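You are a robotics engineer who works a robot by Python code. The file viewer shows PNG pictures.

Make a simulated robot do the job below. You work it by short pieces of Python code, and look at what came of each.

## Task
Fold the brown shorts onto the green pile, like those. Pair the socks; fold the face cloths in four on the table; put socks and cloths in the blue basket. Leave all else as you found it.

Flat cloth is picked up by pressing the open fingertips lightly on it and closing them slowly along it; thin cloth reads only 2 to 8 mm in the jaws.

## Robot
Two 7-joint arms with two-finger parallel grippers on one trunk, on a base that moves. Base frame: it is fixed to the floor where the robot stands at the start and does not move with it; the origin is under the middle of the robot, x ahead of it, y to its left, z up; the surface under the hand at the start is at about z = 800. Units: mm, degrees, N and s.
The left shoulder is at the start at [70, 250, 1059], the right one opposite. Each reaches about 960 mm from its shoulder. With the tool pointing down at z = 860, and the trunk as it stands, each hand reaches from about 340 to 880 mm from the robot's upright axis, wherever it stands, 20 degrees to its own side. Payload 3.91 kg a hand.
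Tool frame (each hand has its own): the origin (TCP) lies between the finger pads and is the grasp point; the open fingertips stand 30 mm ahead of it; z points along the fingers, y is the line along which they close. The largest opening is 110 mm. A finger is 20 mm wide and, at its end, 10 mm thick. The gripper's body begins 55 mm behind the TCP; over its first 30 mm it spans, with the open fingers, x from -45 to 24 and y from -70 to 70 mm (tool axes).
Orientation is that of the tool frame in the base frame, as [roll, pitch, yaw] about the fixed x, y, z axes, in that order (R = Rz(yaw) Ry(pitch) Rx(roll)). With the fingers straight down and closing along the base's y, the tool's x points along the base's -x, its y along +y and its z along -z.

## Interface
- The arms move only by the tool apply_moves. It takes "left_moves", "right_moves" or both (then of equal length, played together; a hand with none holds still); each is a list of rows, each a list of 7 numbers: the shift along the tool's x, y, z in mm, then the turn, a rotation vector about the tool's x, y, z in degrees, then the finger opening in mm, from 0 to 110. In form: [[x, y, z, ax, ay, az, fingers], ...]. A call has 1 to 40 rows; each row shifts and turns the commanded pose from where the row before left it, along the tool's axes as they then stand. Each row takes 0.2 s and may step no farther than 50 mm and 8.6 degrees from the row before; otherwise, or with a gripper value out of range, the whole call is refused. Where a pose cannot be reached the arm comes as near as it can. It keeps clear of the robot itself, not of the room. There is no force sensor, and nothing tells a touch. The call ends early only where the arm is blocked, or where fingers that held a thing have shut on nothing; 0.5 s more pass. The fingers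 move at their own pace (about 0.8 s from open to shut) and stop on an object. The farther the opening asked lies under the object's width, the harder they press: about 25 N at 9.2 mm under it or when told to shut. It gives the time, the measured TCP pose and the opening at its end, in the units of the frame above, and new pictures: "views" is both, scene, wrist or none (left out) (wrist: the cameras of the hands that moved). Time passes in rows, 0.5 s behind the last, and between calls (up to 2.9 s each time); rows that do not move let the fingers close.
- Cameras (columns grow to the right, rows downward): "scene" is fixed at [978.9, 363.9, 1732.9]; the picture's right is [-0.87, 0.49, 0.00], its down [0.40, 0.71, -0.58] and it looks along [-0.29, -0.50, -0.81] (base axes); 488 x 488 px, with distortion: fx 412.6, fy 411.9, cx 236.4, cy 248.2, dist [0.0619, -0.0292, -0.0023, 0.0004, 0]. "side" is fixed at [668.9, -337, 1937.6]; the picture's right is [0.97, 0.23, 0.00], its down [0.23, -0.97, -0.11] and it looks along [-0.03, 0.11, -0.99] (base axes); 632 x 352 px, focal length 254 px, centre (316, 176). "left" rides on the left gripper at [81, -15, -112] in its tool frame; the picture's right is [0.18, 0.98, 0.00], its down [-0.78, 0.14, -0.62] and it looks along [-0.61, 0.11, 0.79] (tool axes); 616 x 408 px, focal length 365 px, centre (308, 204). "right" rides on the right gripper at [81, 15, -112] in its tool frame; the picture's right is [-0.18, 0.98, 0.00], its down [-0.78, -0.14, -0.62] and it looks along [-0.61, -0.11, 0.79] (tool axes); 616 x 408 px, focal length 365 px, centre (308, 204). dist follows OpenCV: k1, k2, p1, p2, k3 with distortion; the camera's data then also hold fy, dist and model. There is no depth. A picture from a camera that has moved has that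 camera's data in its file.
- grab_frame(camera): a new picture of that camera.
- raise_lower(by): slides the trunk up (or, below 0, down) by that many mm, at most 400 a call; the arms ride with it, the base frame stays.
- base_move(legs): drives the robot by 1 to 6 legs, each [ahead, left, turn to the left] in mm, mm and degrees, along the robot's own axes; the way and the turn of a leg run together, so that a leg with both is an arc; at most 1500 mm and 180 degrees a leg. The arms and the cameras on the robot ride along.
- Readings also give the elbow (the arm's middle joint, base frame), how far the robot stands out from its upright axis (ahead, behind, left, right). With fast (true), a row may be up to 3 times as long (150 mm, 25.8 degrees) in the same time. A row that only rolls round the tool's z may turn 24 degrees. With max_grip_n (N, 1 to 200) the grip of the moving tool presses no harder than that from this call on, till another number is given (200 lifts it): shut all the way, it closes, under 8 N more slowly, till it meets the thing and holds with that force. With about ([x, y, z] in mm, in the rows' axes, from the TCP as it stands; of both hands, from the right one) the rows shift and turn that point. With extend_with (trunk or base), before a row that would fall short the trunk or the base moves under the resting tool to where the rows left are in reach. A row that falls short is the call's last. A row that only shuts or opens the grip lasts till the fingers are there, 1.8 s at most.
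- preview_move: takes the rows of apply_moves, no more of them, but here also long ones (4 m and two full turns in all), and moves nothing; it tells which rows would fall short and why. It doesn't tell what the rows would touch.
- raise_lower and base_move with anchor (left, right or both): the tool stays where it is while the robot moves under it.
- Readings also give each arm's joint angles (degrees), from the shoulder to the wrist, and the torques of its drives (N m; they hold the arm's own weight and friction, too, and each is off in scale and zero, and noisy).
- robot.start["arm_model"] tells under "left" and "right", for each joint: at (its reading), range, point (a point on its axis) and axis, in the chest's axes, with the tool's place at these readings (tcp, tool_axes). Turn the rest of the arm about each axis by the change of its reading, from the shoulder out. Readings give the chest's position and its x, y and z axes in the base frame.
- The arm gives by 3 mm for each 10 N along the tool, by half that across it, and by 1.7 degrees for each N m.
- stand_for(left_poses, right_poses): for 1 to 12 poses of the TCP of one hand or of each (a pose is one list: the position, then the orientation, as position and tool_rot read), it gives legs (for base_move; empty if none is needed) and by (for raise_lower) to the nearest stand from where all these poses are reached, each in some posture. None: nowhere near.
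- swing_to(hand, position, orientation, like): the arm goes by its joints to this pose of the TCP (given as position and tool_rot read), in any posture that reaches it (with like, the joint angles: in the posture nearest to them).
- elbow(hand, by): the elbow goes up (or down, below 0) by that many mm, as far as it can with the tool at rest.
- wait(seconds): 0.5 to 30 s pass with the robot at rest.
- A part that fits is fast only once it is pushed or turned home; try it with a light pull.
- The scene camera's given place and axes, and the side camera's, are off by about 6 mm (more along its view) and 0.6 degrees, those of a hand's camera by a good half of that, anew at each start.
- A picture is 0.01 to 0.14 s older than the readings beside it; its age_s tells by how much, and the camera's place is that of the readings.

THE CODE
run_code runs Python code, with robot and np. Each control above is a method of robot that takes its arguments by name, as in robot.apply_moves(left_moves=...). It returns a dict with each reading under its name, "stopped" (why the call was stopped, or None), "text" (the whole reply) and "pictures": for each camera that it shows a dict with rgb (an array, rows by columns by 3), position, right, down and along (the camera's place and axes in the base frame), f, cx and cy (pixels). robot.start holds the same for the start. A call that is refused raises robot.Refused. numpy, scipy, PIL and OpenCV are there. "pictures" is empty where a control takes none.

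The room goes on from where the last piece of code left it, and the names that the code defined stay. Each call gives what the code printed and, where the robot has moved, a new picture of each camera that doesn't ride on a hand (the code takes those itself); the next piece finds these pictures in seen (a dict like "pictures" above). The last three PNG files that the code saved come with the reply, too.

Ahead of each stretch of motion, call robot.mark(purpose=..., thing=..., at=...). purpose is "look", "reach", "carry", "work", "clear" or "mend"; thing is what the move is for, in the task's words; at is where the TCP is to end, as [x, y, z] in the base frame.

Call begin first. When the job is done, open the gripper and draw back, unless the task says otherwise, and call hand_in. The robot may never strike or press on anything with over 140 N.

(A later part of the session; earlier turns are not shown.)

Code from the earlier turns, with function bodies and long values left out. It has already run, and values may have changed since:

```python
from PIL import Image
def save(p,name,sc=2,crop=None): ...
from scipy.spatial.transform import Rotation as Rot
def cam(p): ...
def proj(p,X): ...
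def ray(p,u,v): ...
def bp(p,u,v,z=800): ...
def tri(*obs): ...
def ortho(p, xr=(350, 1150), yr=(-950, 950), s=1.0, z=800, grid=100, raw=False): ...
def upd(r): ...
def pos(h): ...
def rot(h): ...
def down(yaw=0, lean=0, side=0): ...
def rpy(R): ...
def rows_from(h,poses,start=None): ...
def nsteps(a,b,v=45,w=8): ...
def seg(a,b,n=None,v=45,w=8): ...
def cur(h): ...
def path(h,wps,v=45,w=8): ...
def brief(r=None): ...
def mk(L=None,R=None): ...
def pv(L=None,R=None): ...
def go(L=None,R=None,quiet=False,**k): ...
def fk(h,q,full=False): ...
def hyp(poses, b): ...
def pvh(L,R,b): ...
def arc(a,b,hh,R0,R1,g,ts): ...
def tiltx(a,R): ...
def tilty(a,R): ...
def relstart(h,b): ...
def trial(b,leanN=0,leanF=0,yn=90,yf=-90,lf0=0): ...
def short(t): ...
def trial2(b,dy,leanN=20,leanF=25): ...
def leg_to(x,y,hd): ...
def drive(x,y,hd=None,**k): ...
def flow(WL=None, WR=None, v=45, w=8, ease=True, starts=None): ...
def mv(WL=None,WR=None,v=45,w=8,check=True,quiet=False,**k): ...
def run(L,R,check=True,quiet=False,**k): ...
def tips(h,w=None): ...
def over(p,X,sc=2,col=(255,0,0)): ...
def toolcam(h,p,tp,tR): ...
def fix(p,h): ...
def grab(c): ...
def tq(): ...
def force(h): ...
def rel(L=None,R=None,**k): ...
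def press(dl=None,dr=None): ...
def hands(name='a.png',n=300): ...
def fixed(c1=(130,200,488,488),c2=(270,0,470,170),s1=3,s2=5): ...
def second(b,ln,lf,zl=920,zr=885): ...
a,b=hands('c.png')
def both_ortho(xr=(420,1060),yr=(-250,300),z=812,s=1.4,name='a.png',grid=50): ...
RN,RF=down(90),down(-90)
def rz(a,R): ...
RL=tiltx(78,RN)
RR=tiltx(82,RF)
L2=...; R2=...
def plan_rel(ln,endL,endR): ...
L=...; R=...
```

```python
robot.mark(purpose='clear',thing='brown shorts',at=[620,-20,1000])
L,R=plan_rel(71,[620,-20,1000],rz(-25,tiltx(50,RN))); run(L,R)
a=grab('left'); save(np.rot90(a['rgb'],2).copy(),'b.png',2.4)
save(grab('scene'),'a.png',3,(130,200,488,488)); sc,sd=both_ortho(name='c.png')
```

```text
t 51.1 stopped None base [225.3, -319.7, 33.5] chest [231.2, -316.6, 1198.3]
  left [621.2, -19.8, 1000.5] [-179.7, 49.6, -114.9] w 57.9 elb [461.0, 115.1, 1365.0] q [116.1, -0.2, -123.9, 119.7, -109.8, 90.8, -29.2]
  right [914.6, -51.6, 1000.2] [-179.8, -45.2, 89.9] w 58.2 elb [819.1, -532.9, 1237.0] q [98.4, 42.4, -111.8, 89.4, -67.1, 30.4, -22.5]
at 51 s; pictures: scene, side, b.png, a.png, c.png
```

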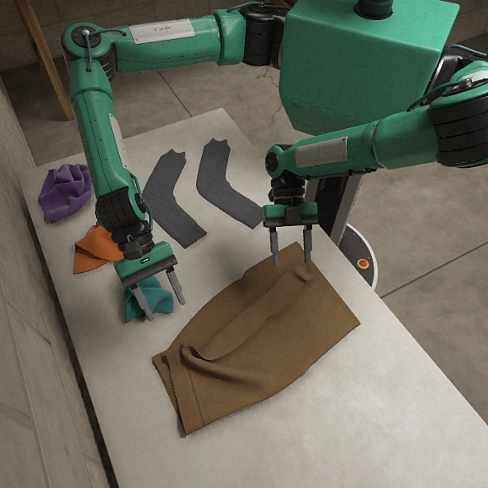

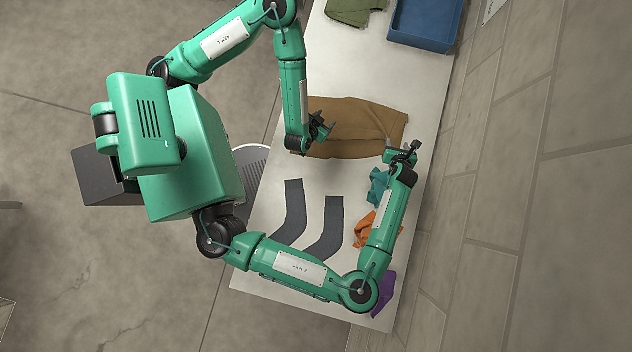

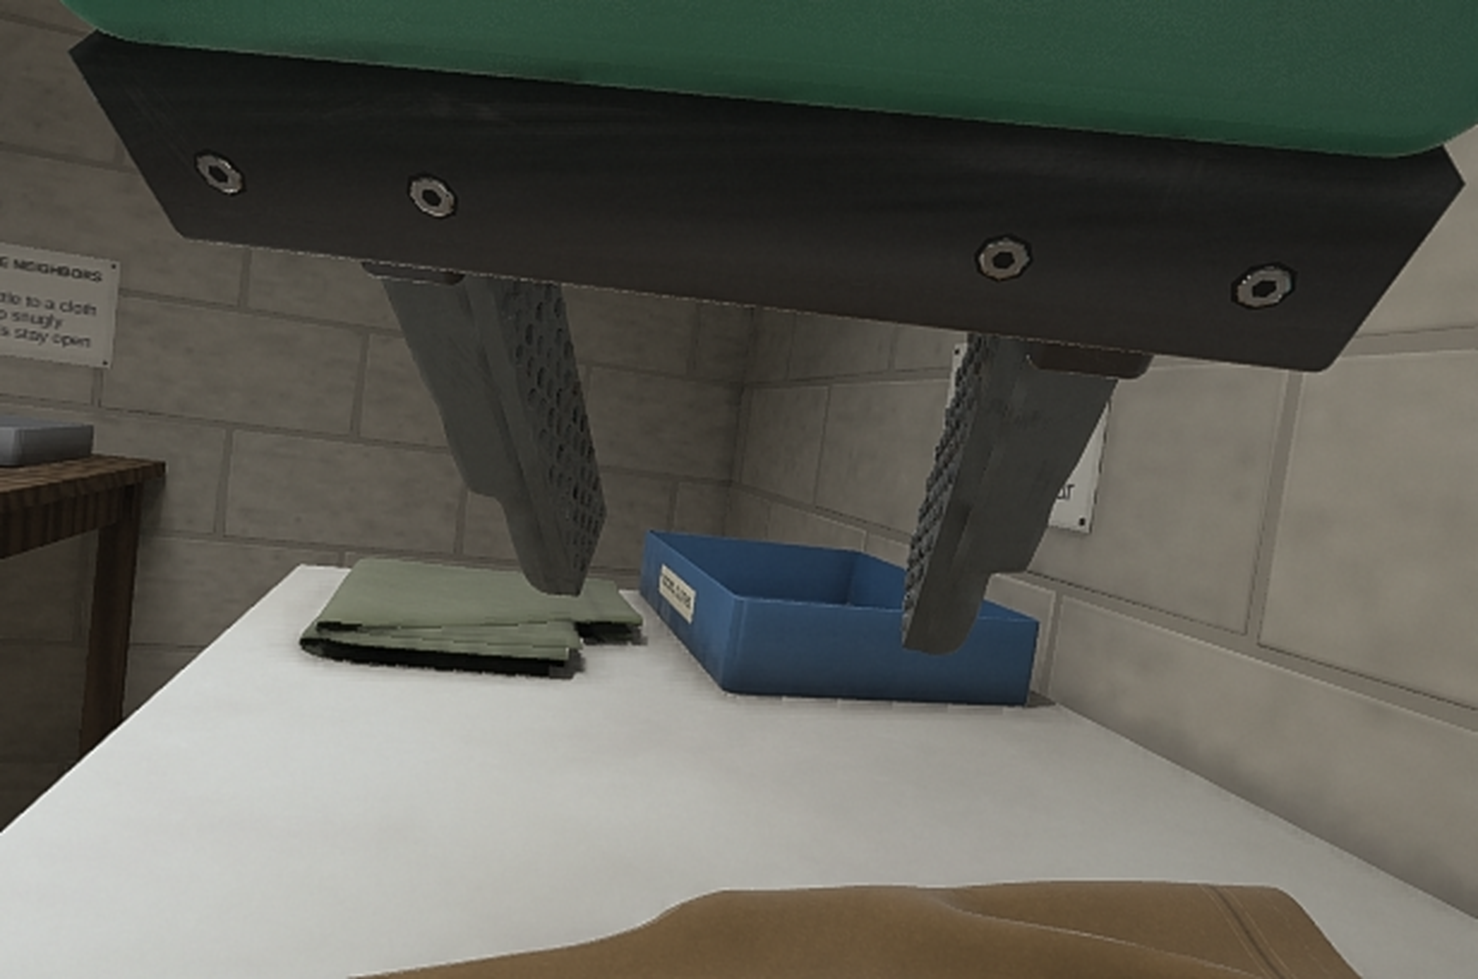

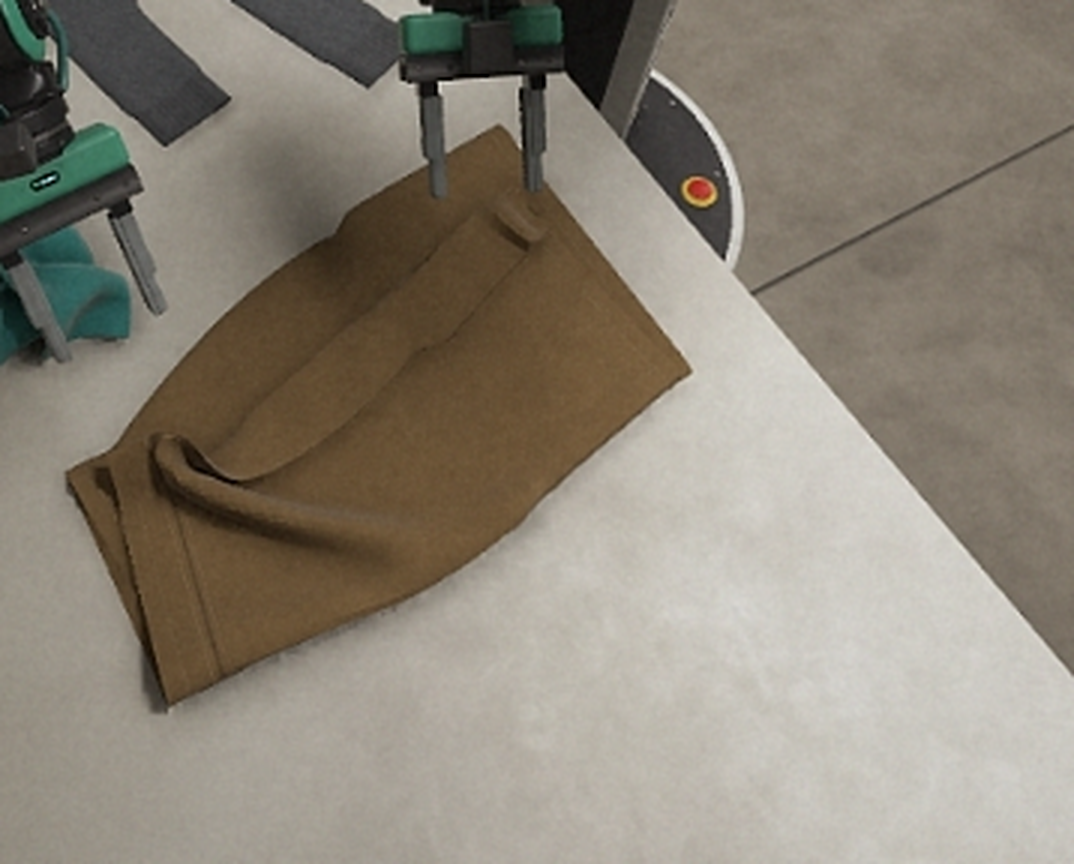

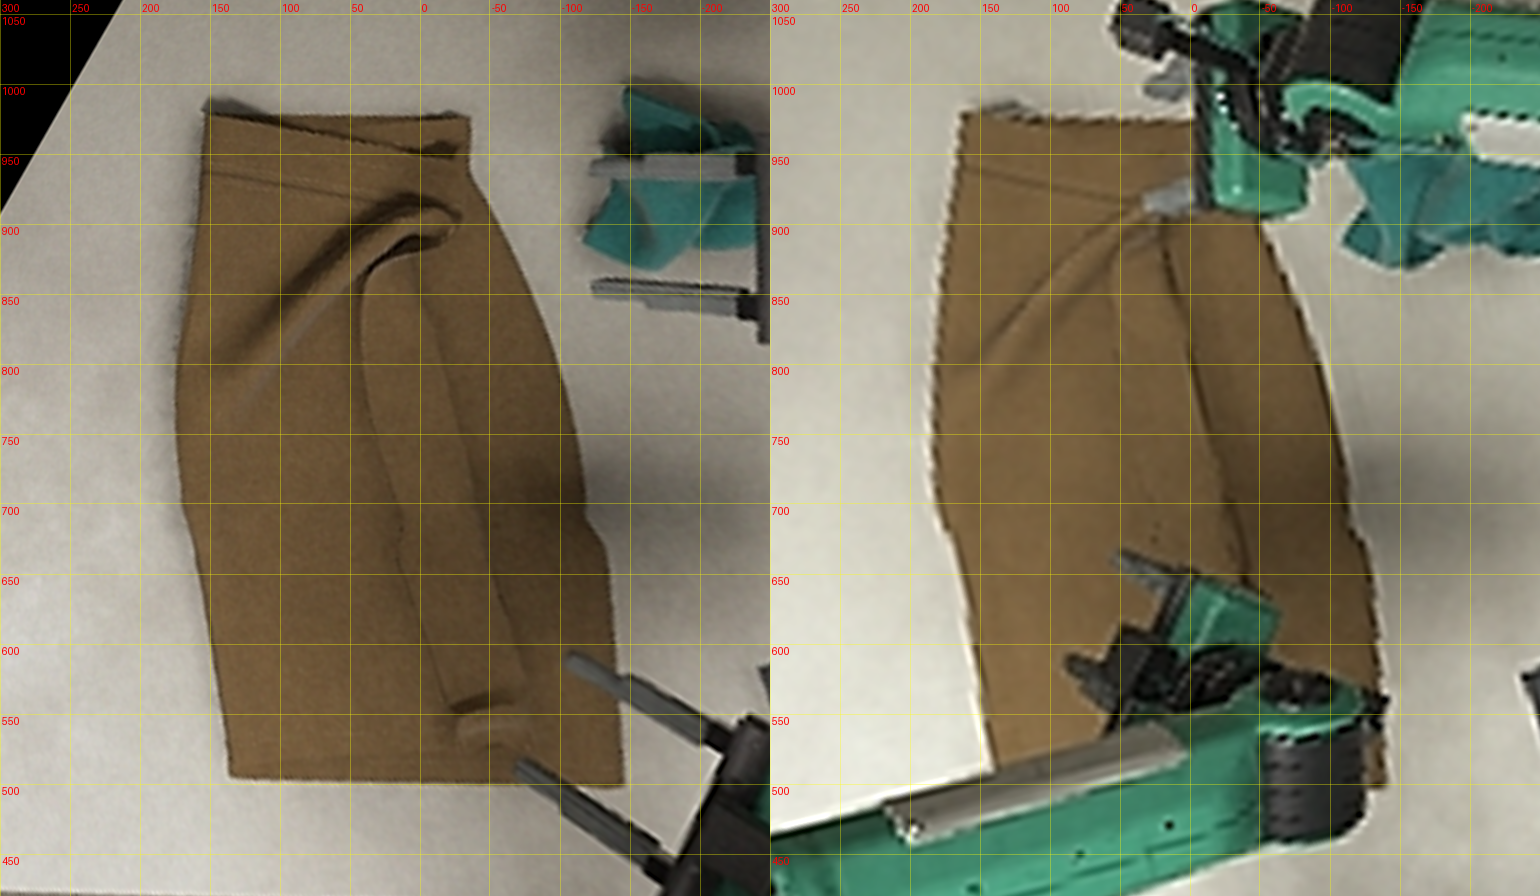

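```python
b=grab('right'); save(b,'a.png',2)
Image.fromarray(ortho(sc,(470,1010),(-180,200),2.4,818,50)).save('b.png')
```

```text
at 51 s; pictures: a.png, b.png
```

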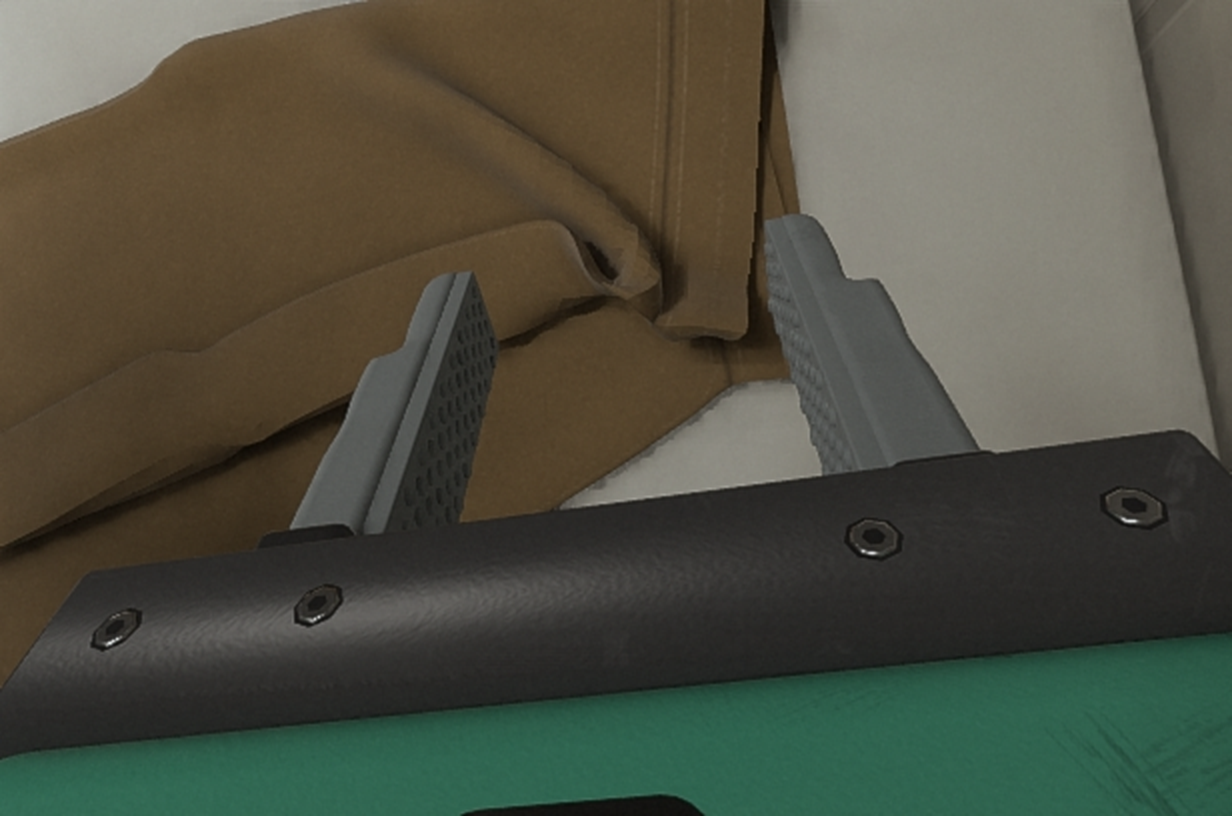

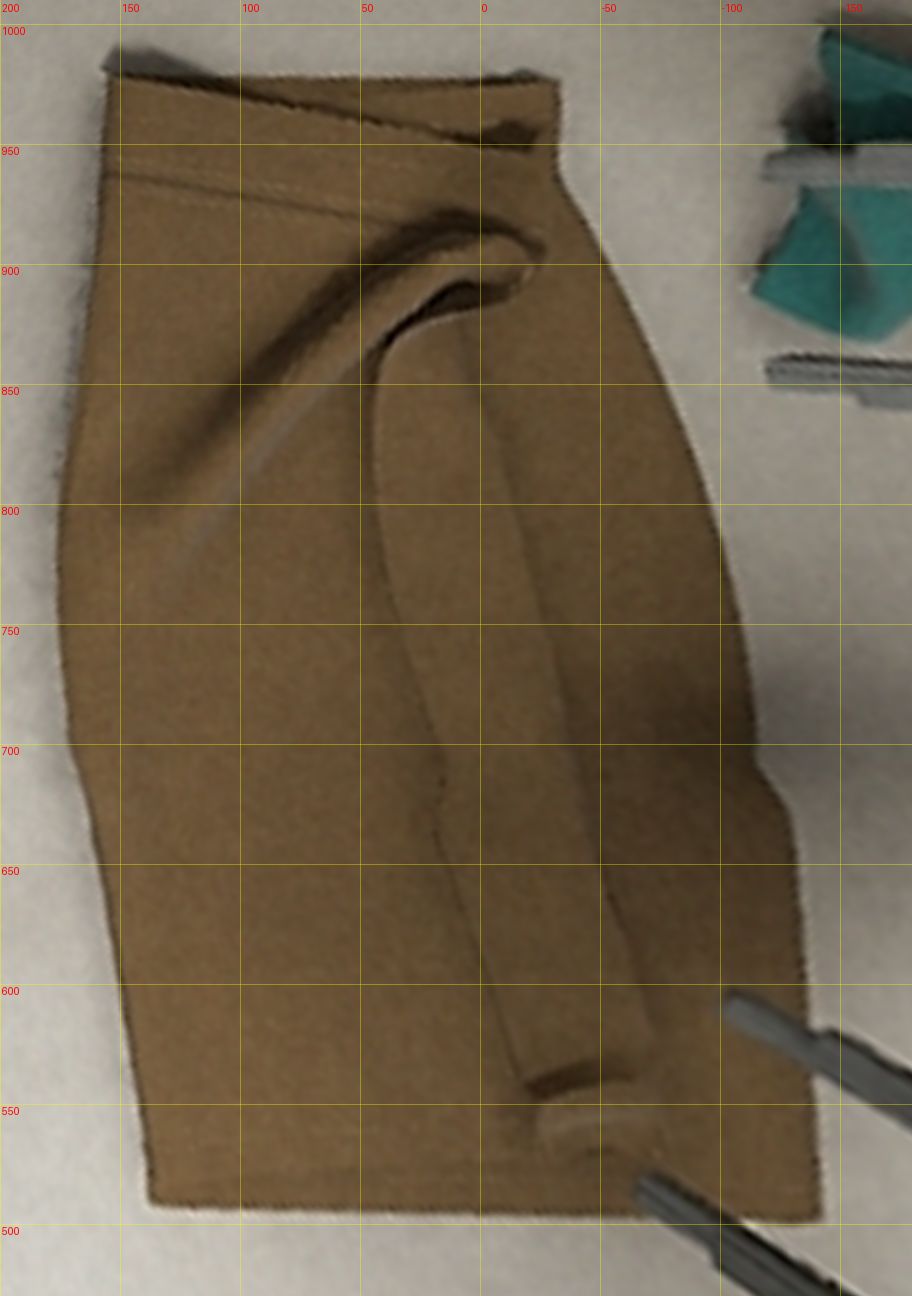

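```python
def opx(p,x,y,z): return (p,*proj(p,[x,y,z])[0])
print('flap notch',tri((b,198/2,352/2),opx(sc,688,16,818)))
print('top waist corner',tri((b,747/2,333/2),opx(sc,947,-22,818)))
print('low waist notch',tri((b,732/2,382/2),opx(sc,936,-31,818)))
print('crotch',tri((b,192/2,41/2),opx(sc,700,170,818)))
B2=(70,20,0,1199)
pinR=tiltx(-15,down(90)); stR=tiltx(25,down(-90))
for xc in (640,790):
    L=[([715,150,900],pinR,90),([715,142,840],pinR,90)]+[([715,142,840],pinR,90)]*2
    R=[([xc,45,900],stR,100),([xc,45,845],stR,100),([xc,-60,845],stR,100),([xc,-170,850],stR,100)]
    print(short(pvh(L,R,B2)['text']))
```

```text
flap notch (array([693.86335871,  20.50297617, 820.85781738]), [5.4, 5.4])
top waist corner (array([948.52963787, -13.85444153, 837.70732391]), [0.9, 0.9])
low waist notch (array([938.70894656, -29.87808477, 821.63358748]), [2.6, 2.6])
crotch (array([706.95918305, 173.75831213, 827.67764861]), [4.1, 4.1])
every row is in reach
every row is in reach
at 51 s; pictures: scene, side
```

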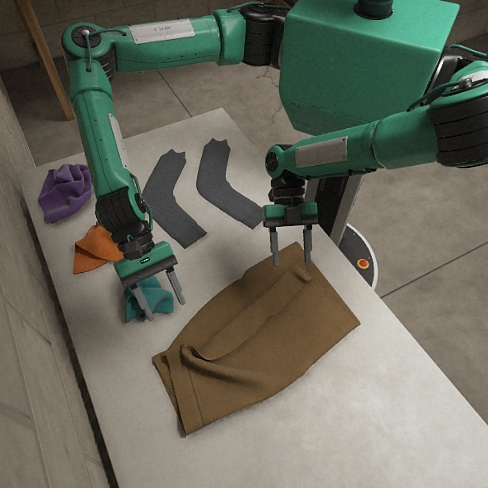

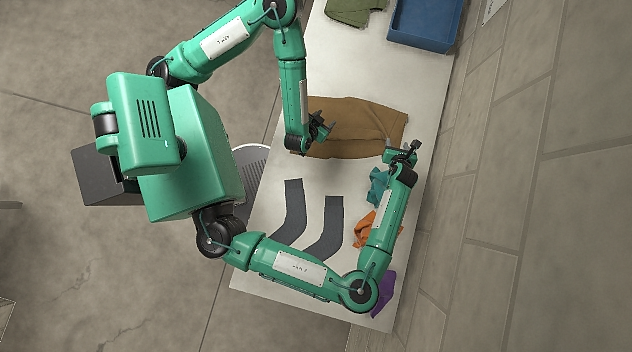

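```python
robot.mark(purpose='mend',thing='brown shorts',at=[715,142,840])
drive(70,20,0)
a=grab('left'); save(np.rot90(a['rgb'],2).copy(),'b.png',2.4)
```

```text
t 54.0 stopped None base [71.8, 19.5, -0.3] chest [77.3, 17.9, 1198.3]
  left [566.0, 47.4, 1000.0] [-179.7, 49.6, -148.7] w 57.9 elb [508.1, 248.0, 1364.9] q [116.1, -0.2, -123.9, 119.7, -109.8, 90.9, -29.1]
  right [792.8, -142.2, 1000.1] [-179.9, -45.3, 56.1] w 58.2 elb [445.1, -489.0, 1236.0] q [98.3, 42.3, -111.7, 89.2, -67.0, 30.4, -22.7]
at 54 s; pictures: scene, side, b.png
```

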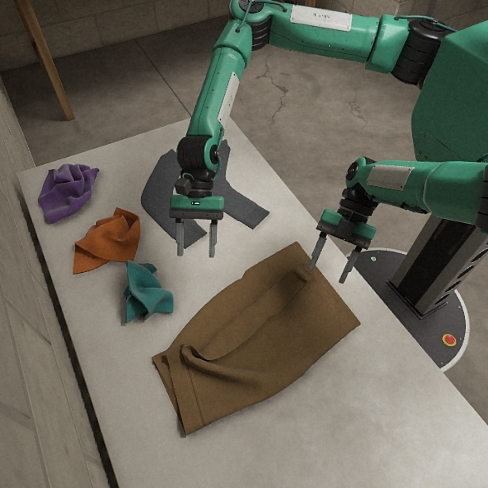

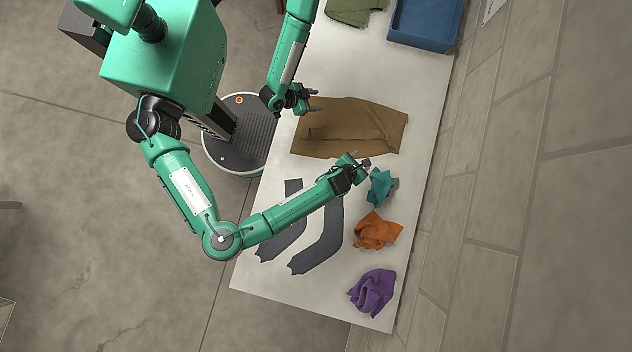

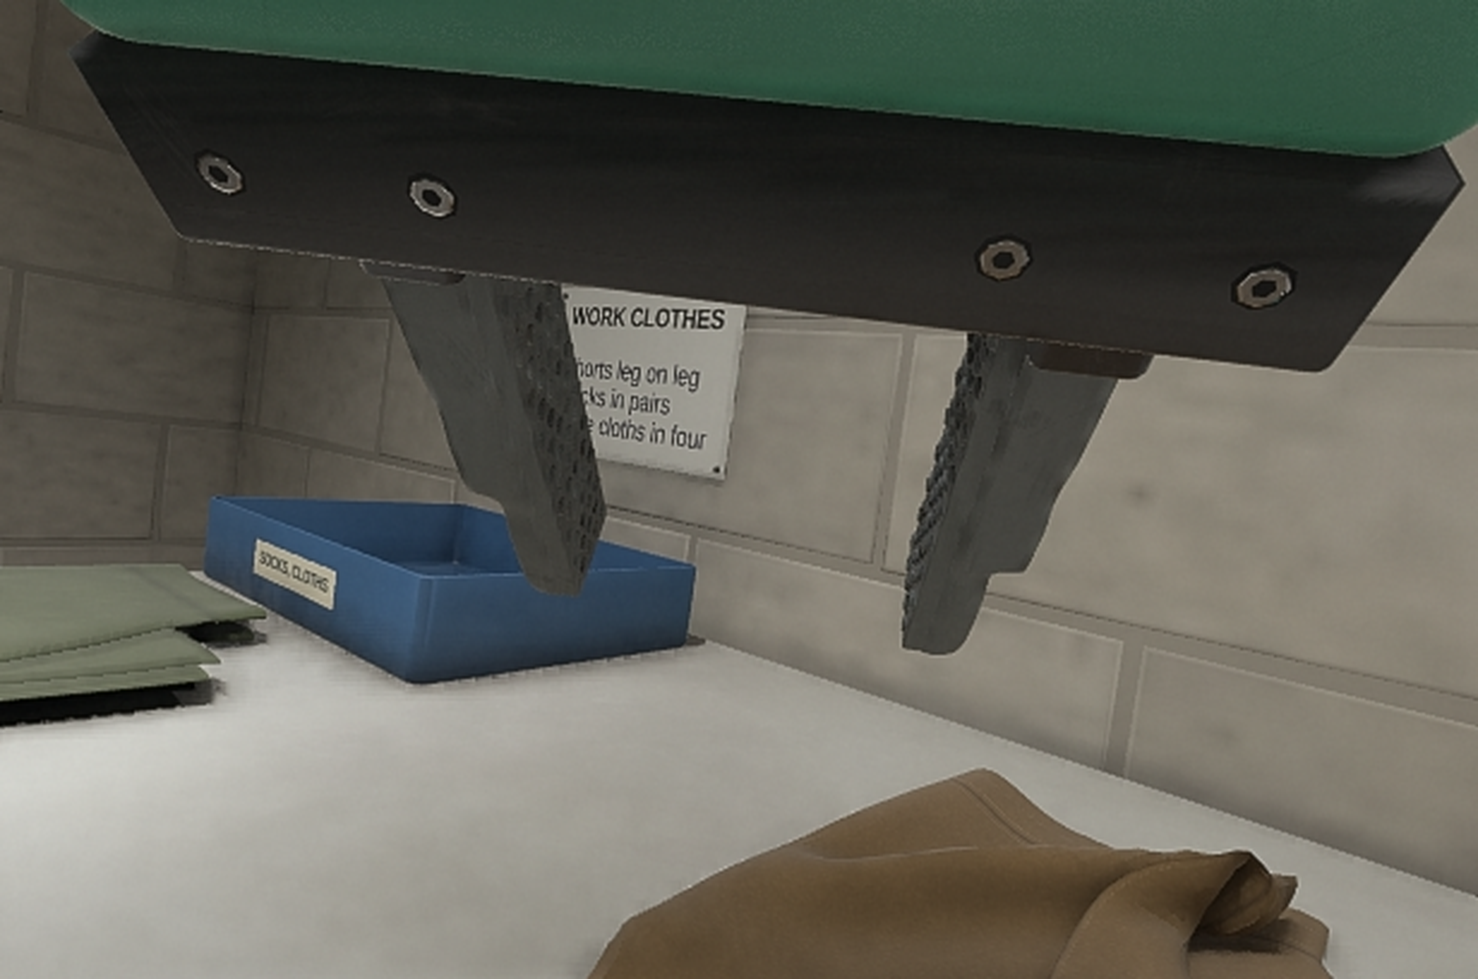

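```python
fl3=a
robot.mark(purpose='mend',thing='brown shorts',at=[700,138,842])
mv([([700,150,925],pinR,90),([700,142,850],pinR,90)],[([645,30,920],stR,100),([640,38,856],stR,100)],v=40); tq()
press(8,9)
a,b=hands('c.png')
```

```text
t 57.9 stopped None base [71.8, 19.5, -0.3] chest [77.6, 19.5, 1199.2]
  left [700.5, 142.3, 849.9] [179.9, -14.9, -89.9] w 89.0 elb [494.2, 463.2, 1187.1] q [89.2, 32.0, -113.4, 88.3, -80.1, 53.9, -38.1]
  right [640.0, 39.0, 855.9] [-179.8, -25.2, 90.1] w 101.2 elb [524.1, -346.0, 1210.9] q [93.3, 18.7, -120.3, 93.7, -76.8, 37.0, -24.7]
  tq L [27.04, -0.7, 9.68, -0.11, 0.22, -0.28, 0.03] R [31.09, 0.7, 10.88, -1.4, 0.06, -0.42, -0.01]
left [700.6 139.7 842.2] [ 0.1 -2.6 -7.7] dTq [ 1.37  0.45  0.34 -0.19 -0.11 -0.09 -0.11] Jz [ 0.55 -0.    0.4   0.    0.02 -0.04  0.  ]
right [640.1  42.4 848. ] [ 0.1  3.4 -7.9] dTq [ 0.   -0.73 -0.41  0.61 -0.01 -0.14  0.02] Jz [ 0.49  0.01  0.41 -0.01  0.02 -0.07 -0.  ]
at 59 s; pictures: scene, side, c.png
```

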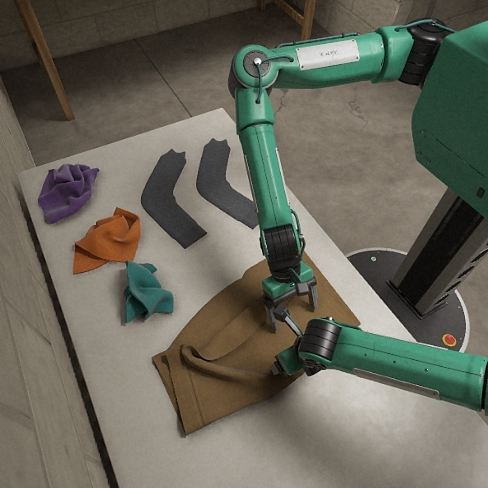

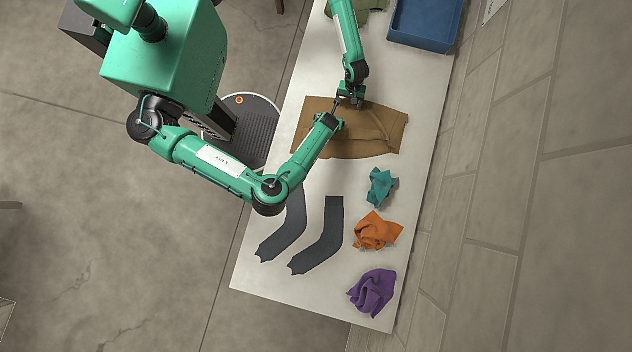

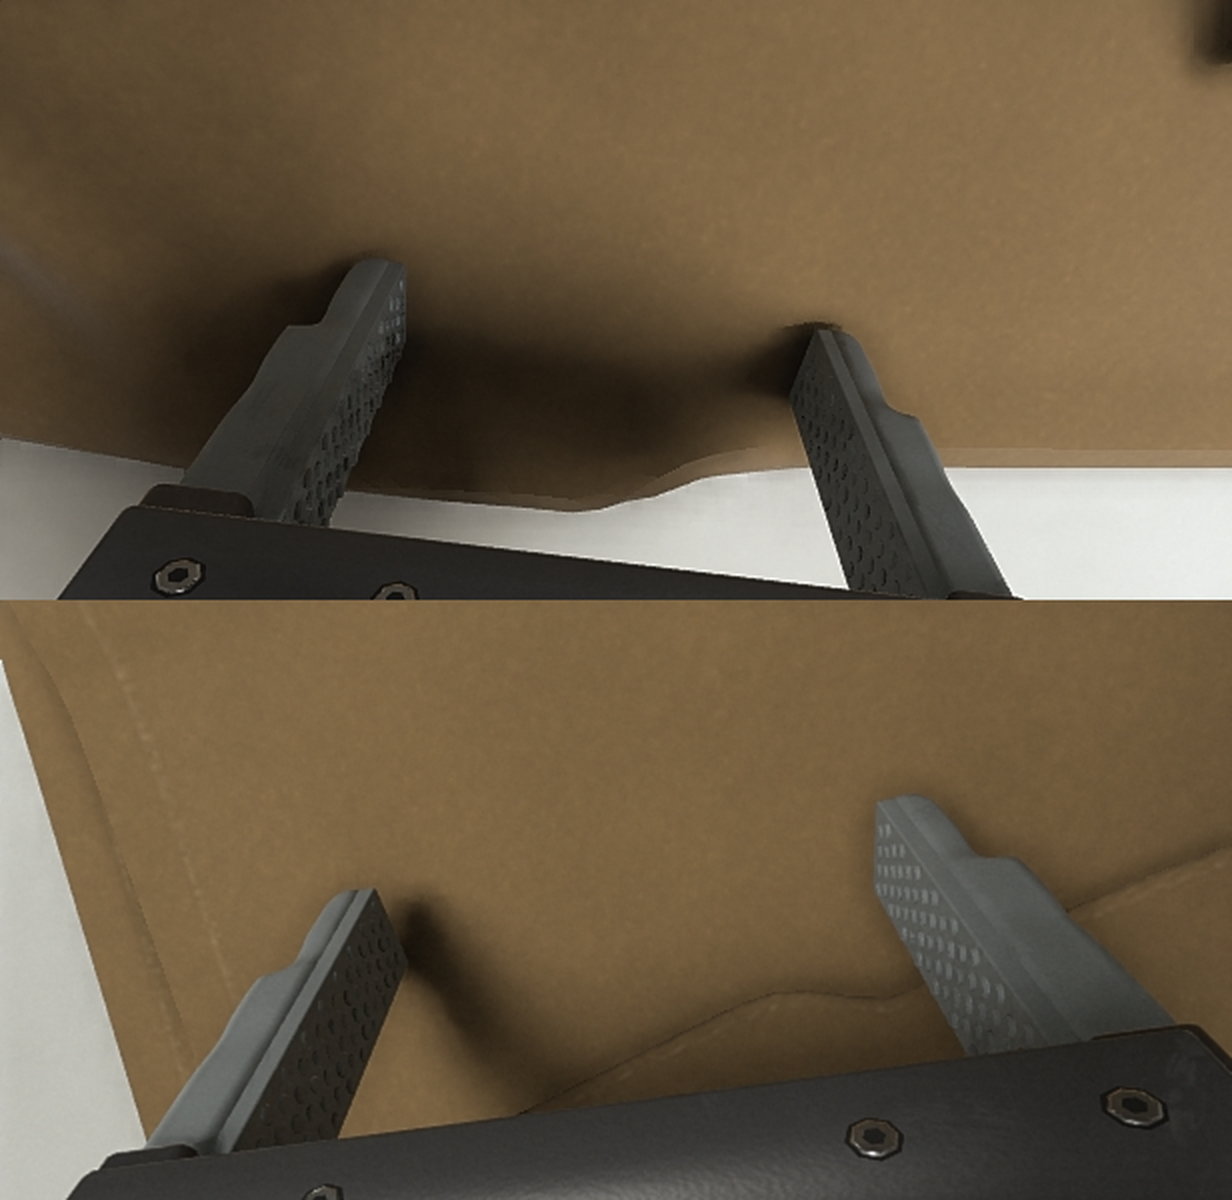

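```python
press(4.5,6)
a,b=hands('c.png')
```

```text
left [700.6 139.6 840. ] [ 0.  -0.1 -2.2] dTq [-1.85 -0.26 -0.9  -0.58  0.01  0.01  0.07] Jz [ 0.55 -0.    0.4   0.01  0.02 -0.04  0.  ]
right [640.   45.6 842.6] [-0.1  3.2 -5.4] dTq [-0.73 -0.01  0.43 -0.83  0.06  0.16 -0.03] Jz [ 0.49  0.01  0.41 -0.01  0.02 -0.07 -0.  ]
at 59 s; pictures: scene, side, c.png
```

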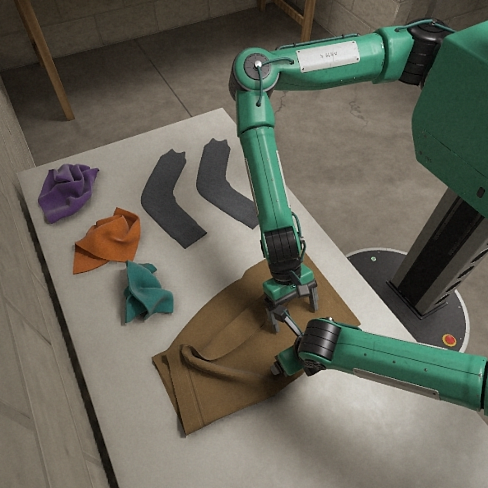

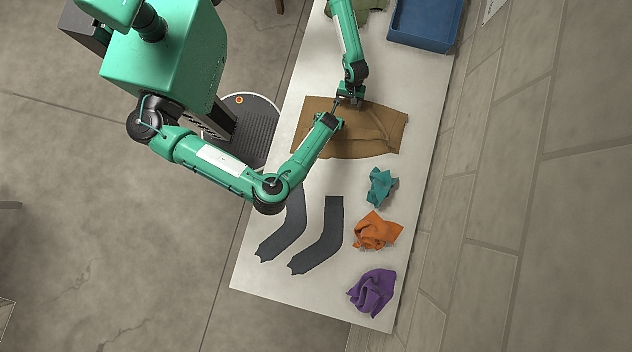

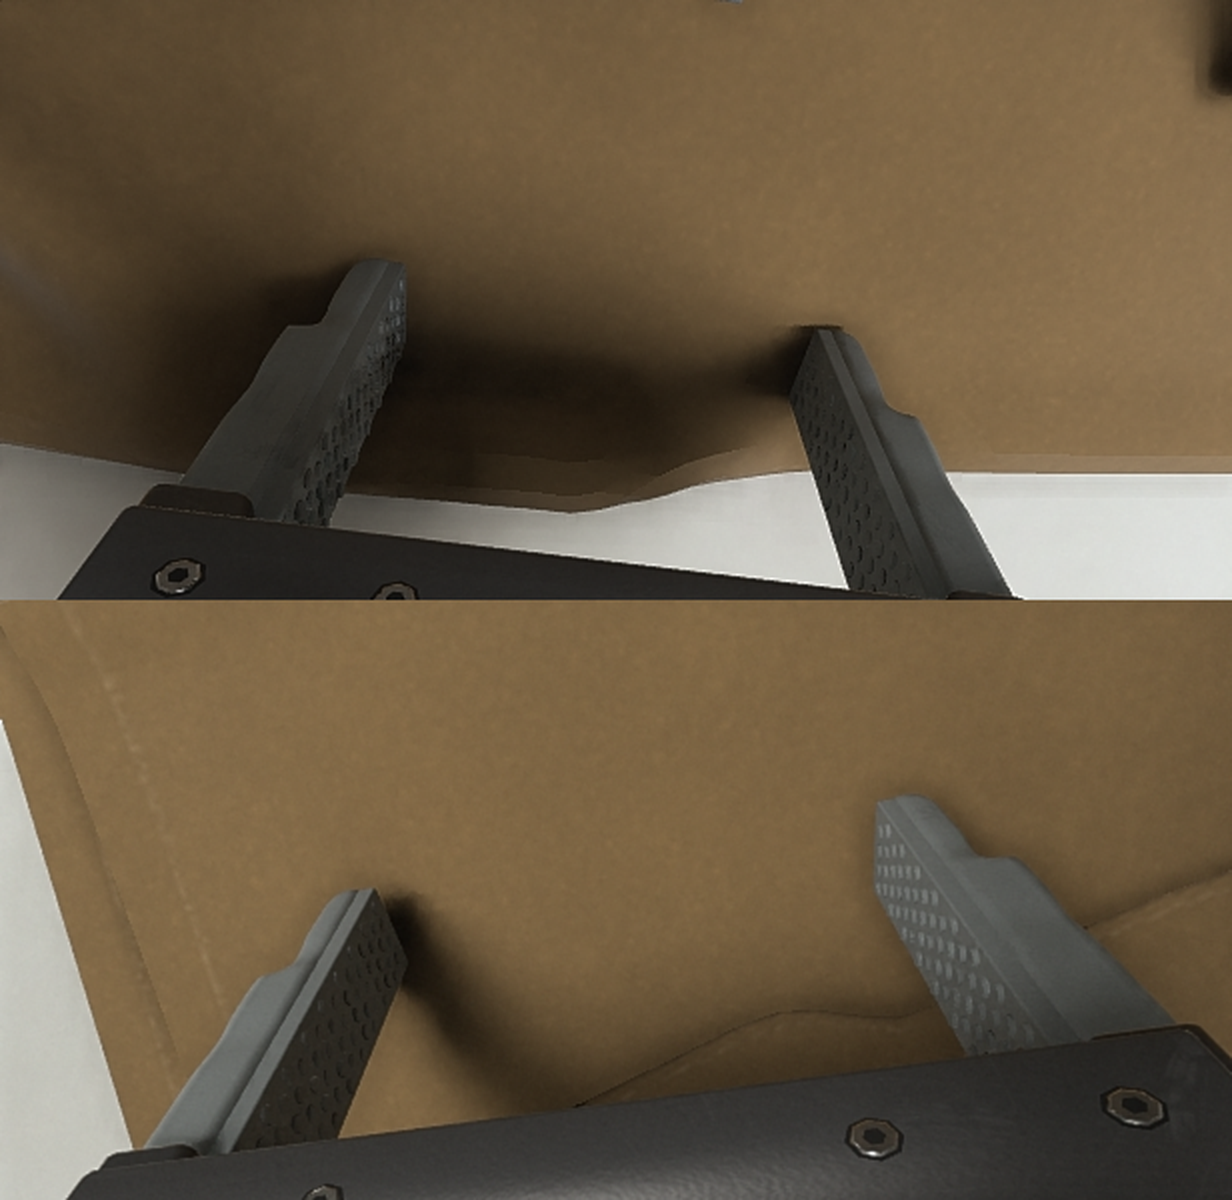

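```python
robot.mark(purpose='mend',thing='brown shorts',at=[640,-170,841])
mv(None,[([640,30,841],stR,100),([640,-85,841],stR,100)],v=18); tq()
a,b=hands('c.png',408); sc,sd=both_ortho(name='b.png')
```

```text
t 61.9 stopped None base [71.8, 19.5, -0.3] chest [77.1, 18.8, 1199.9]
  left [700.1, 138.6, 839.8] [-179.9, -14.8, -89.9] w 89.0 elb [496.1, 457.7, 1181.9] q [88.3, 31.3, -113.8, 87.6, -80.8, 53.0, -37.9]
  right [639.0, -86.0, 841.1] [-179.9, -24.9, 89.9] w 98.2 elb [480.0, -444.9, 1205.0] q [92.6, 34.2, -122.0, 98.9, -75.9, 37.9, -36.9]
  tq L [25.86, -0.86, 7.93, 0.43, 0.21, -0.18, -0.09] R [29.42, 0.5, 10.39, -0.52, 0.14, -0.29, -0.05]
at 62 s; pictures: scene, side, c.png, b.png
```

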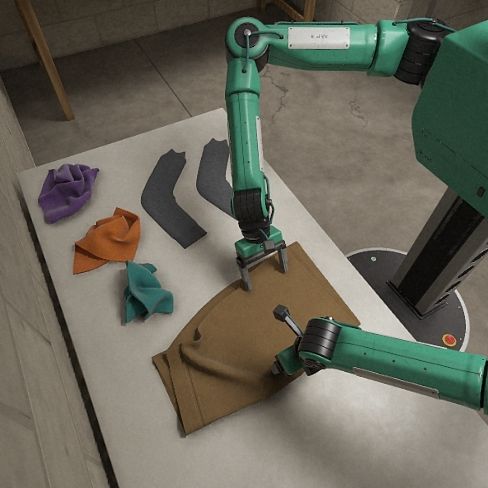

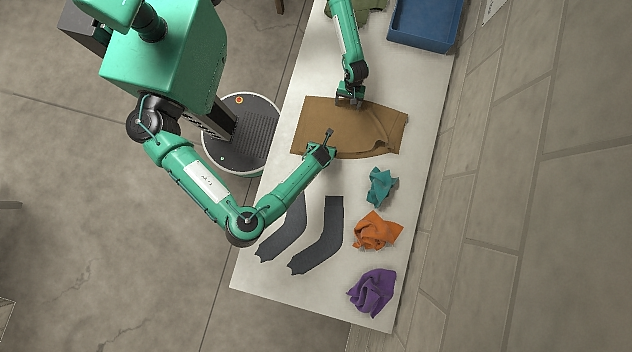

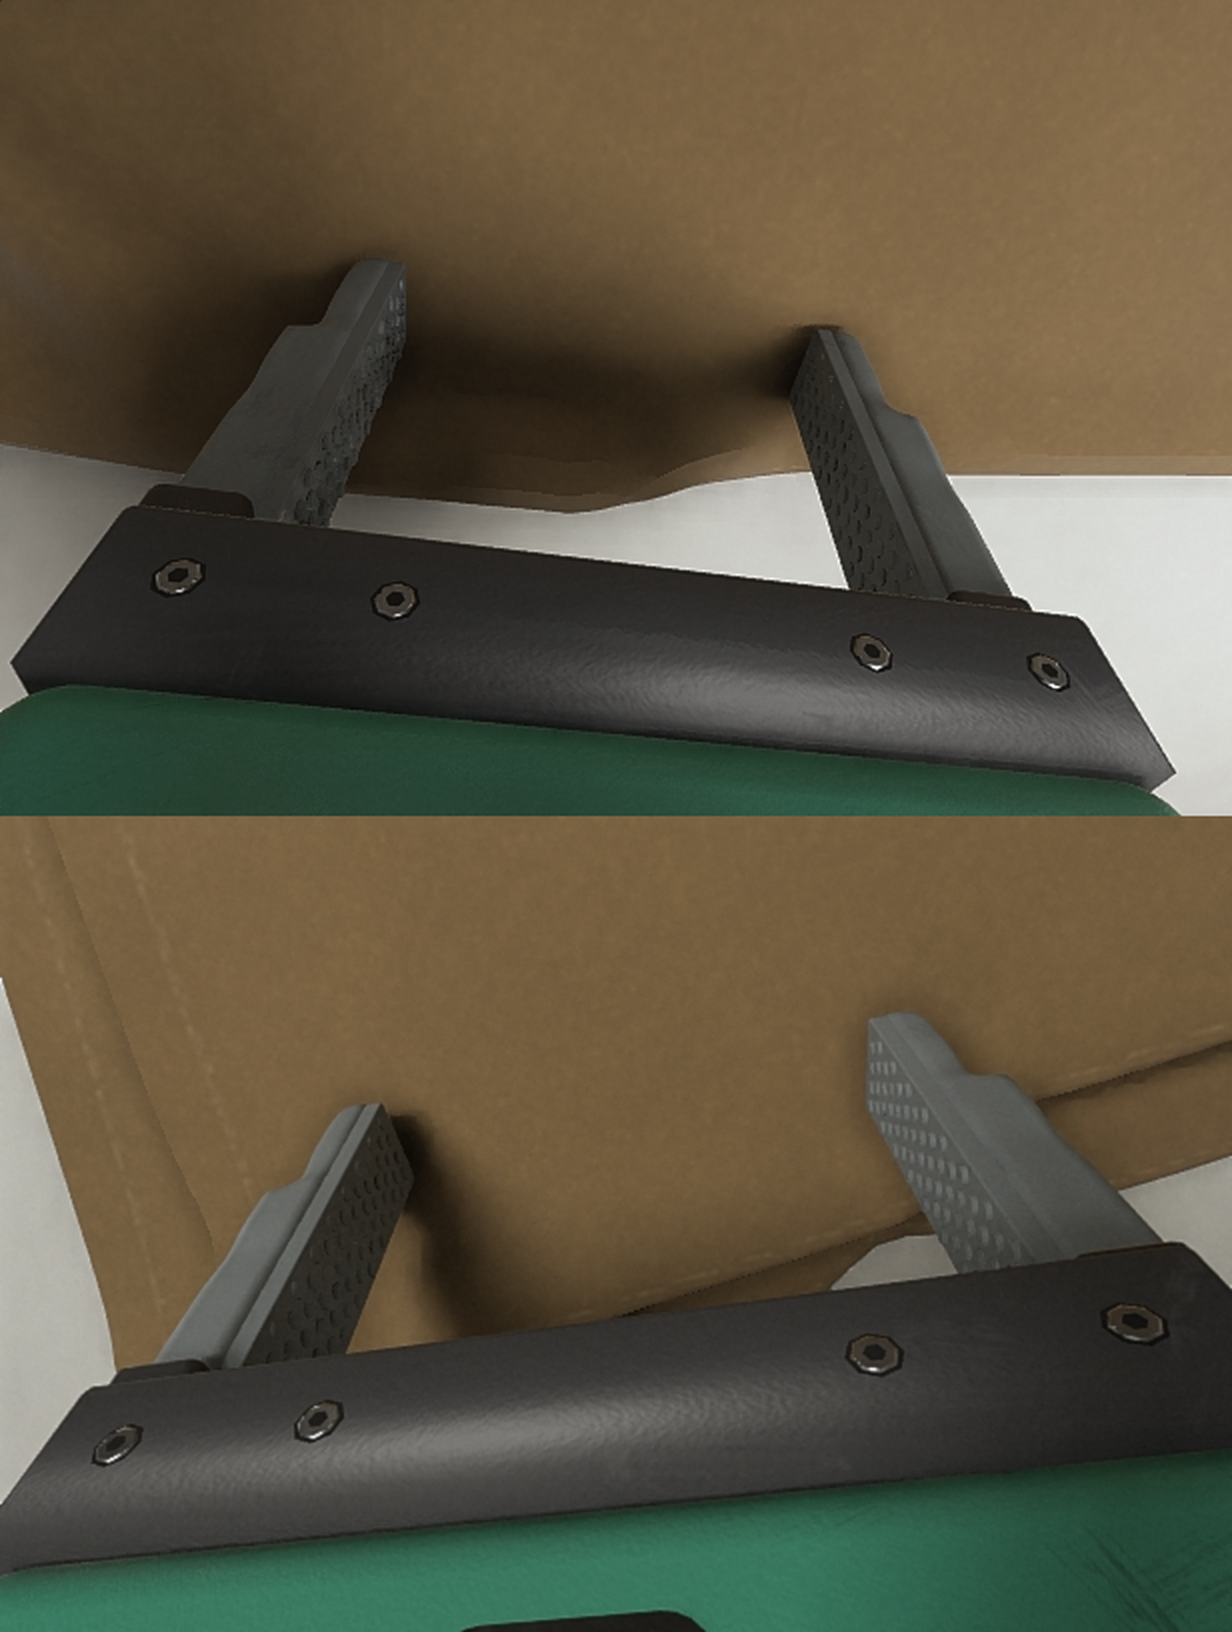

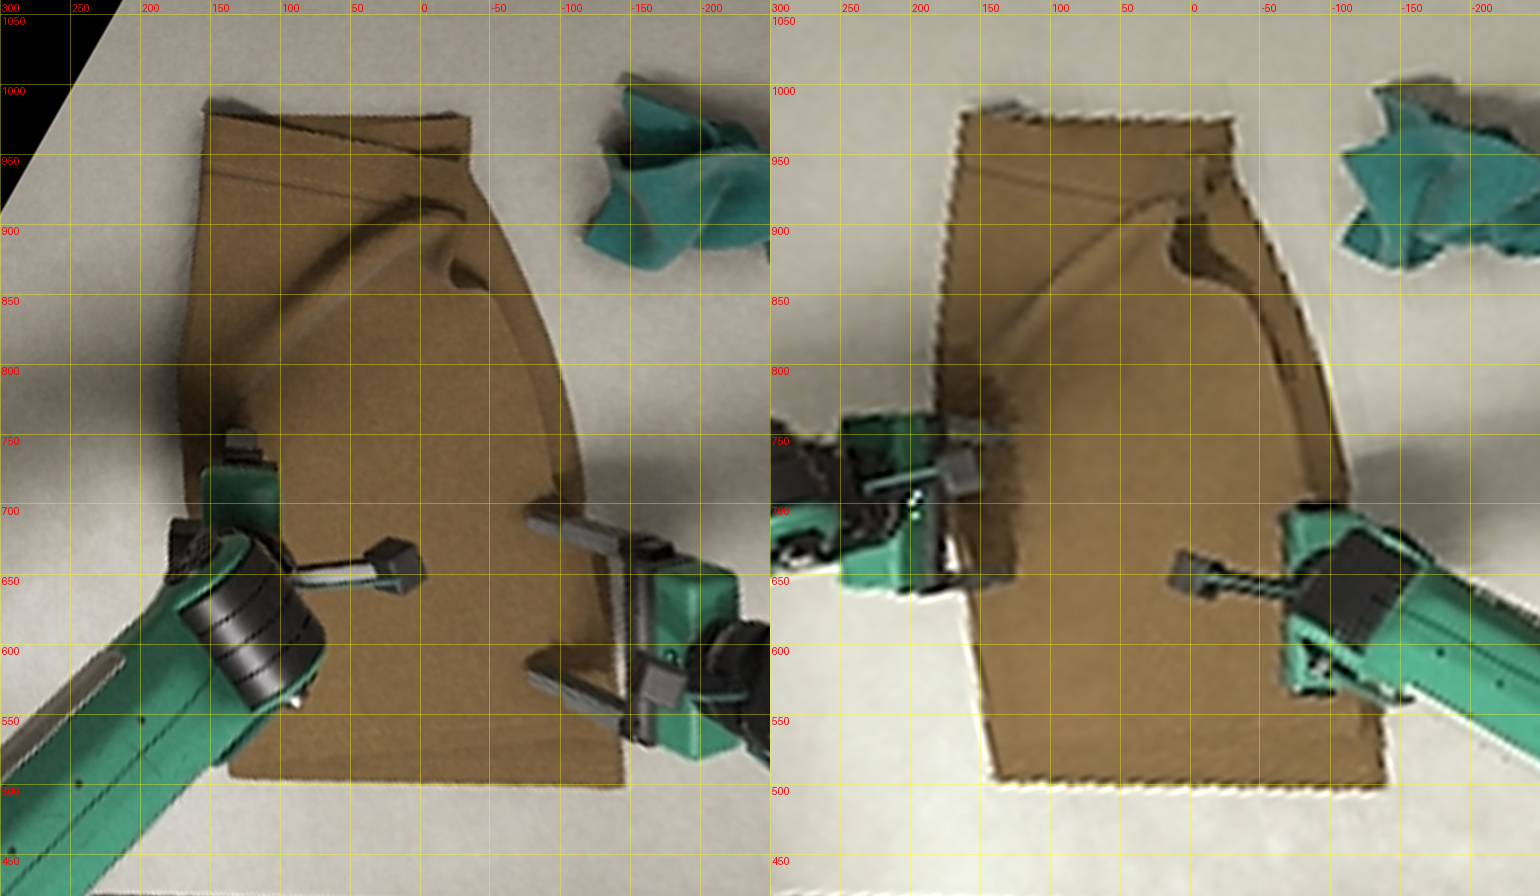

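```python
robot.mark(purpose='mend',thing='brown shorts',at=[618,-98,838])
b0=b
mv(None,[([639,-86,837.5],stR,100),([620,-97,837.5],stR,100)],v=7); tq()
b=grab('right'); save(b,'c.png',2); sc,sd=both_ortho(name='b.png')
```

```text
t 63.2 stopped None base [71.8, 19.5, -0.3] chest [77.0, 18.8, 1199.9]
  left [700.1, 138.5, 839.8] [-179.9, -14.8, -89.9] w 89.0 elb [496.1, 458.1, 1180.9] q [88.3, 31.3, -113.8, 87.6, -80.8, 53.0, -37.9]
  right [620.9, -96.8, 838.0] [179.9, -25.0, 90.0] w 98.2 elb [471.0, -456.9, 1206.9] q [93.1, 36.3, -123.4, 102.4, -78.7, 36.5, -34.7]
  tq L [25.32, -0.24, 8.57, 0.53, 0.31, -0.11, -0.02] R [26.43, 0.57, 9.2, -0.17, 0.12, 0.24, 0.13]
at 63 s; pictures: scene, side, c.png, b.png
```

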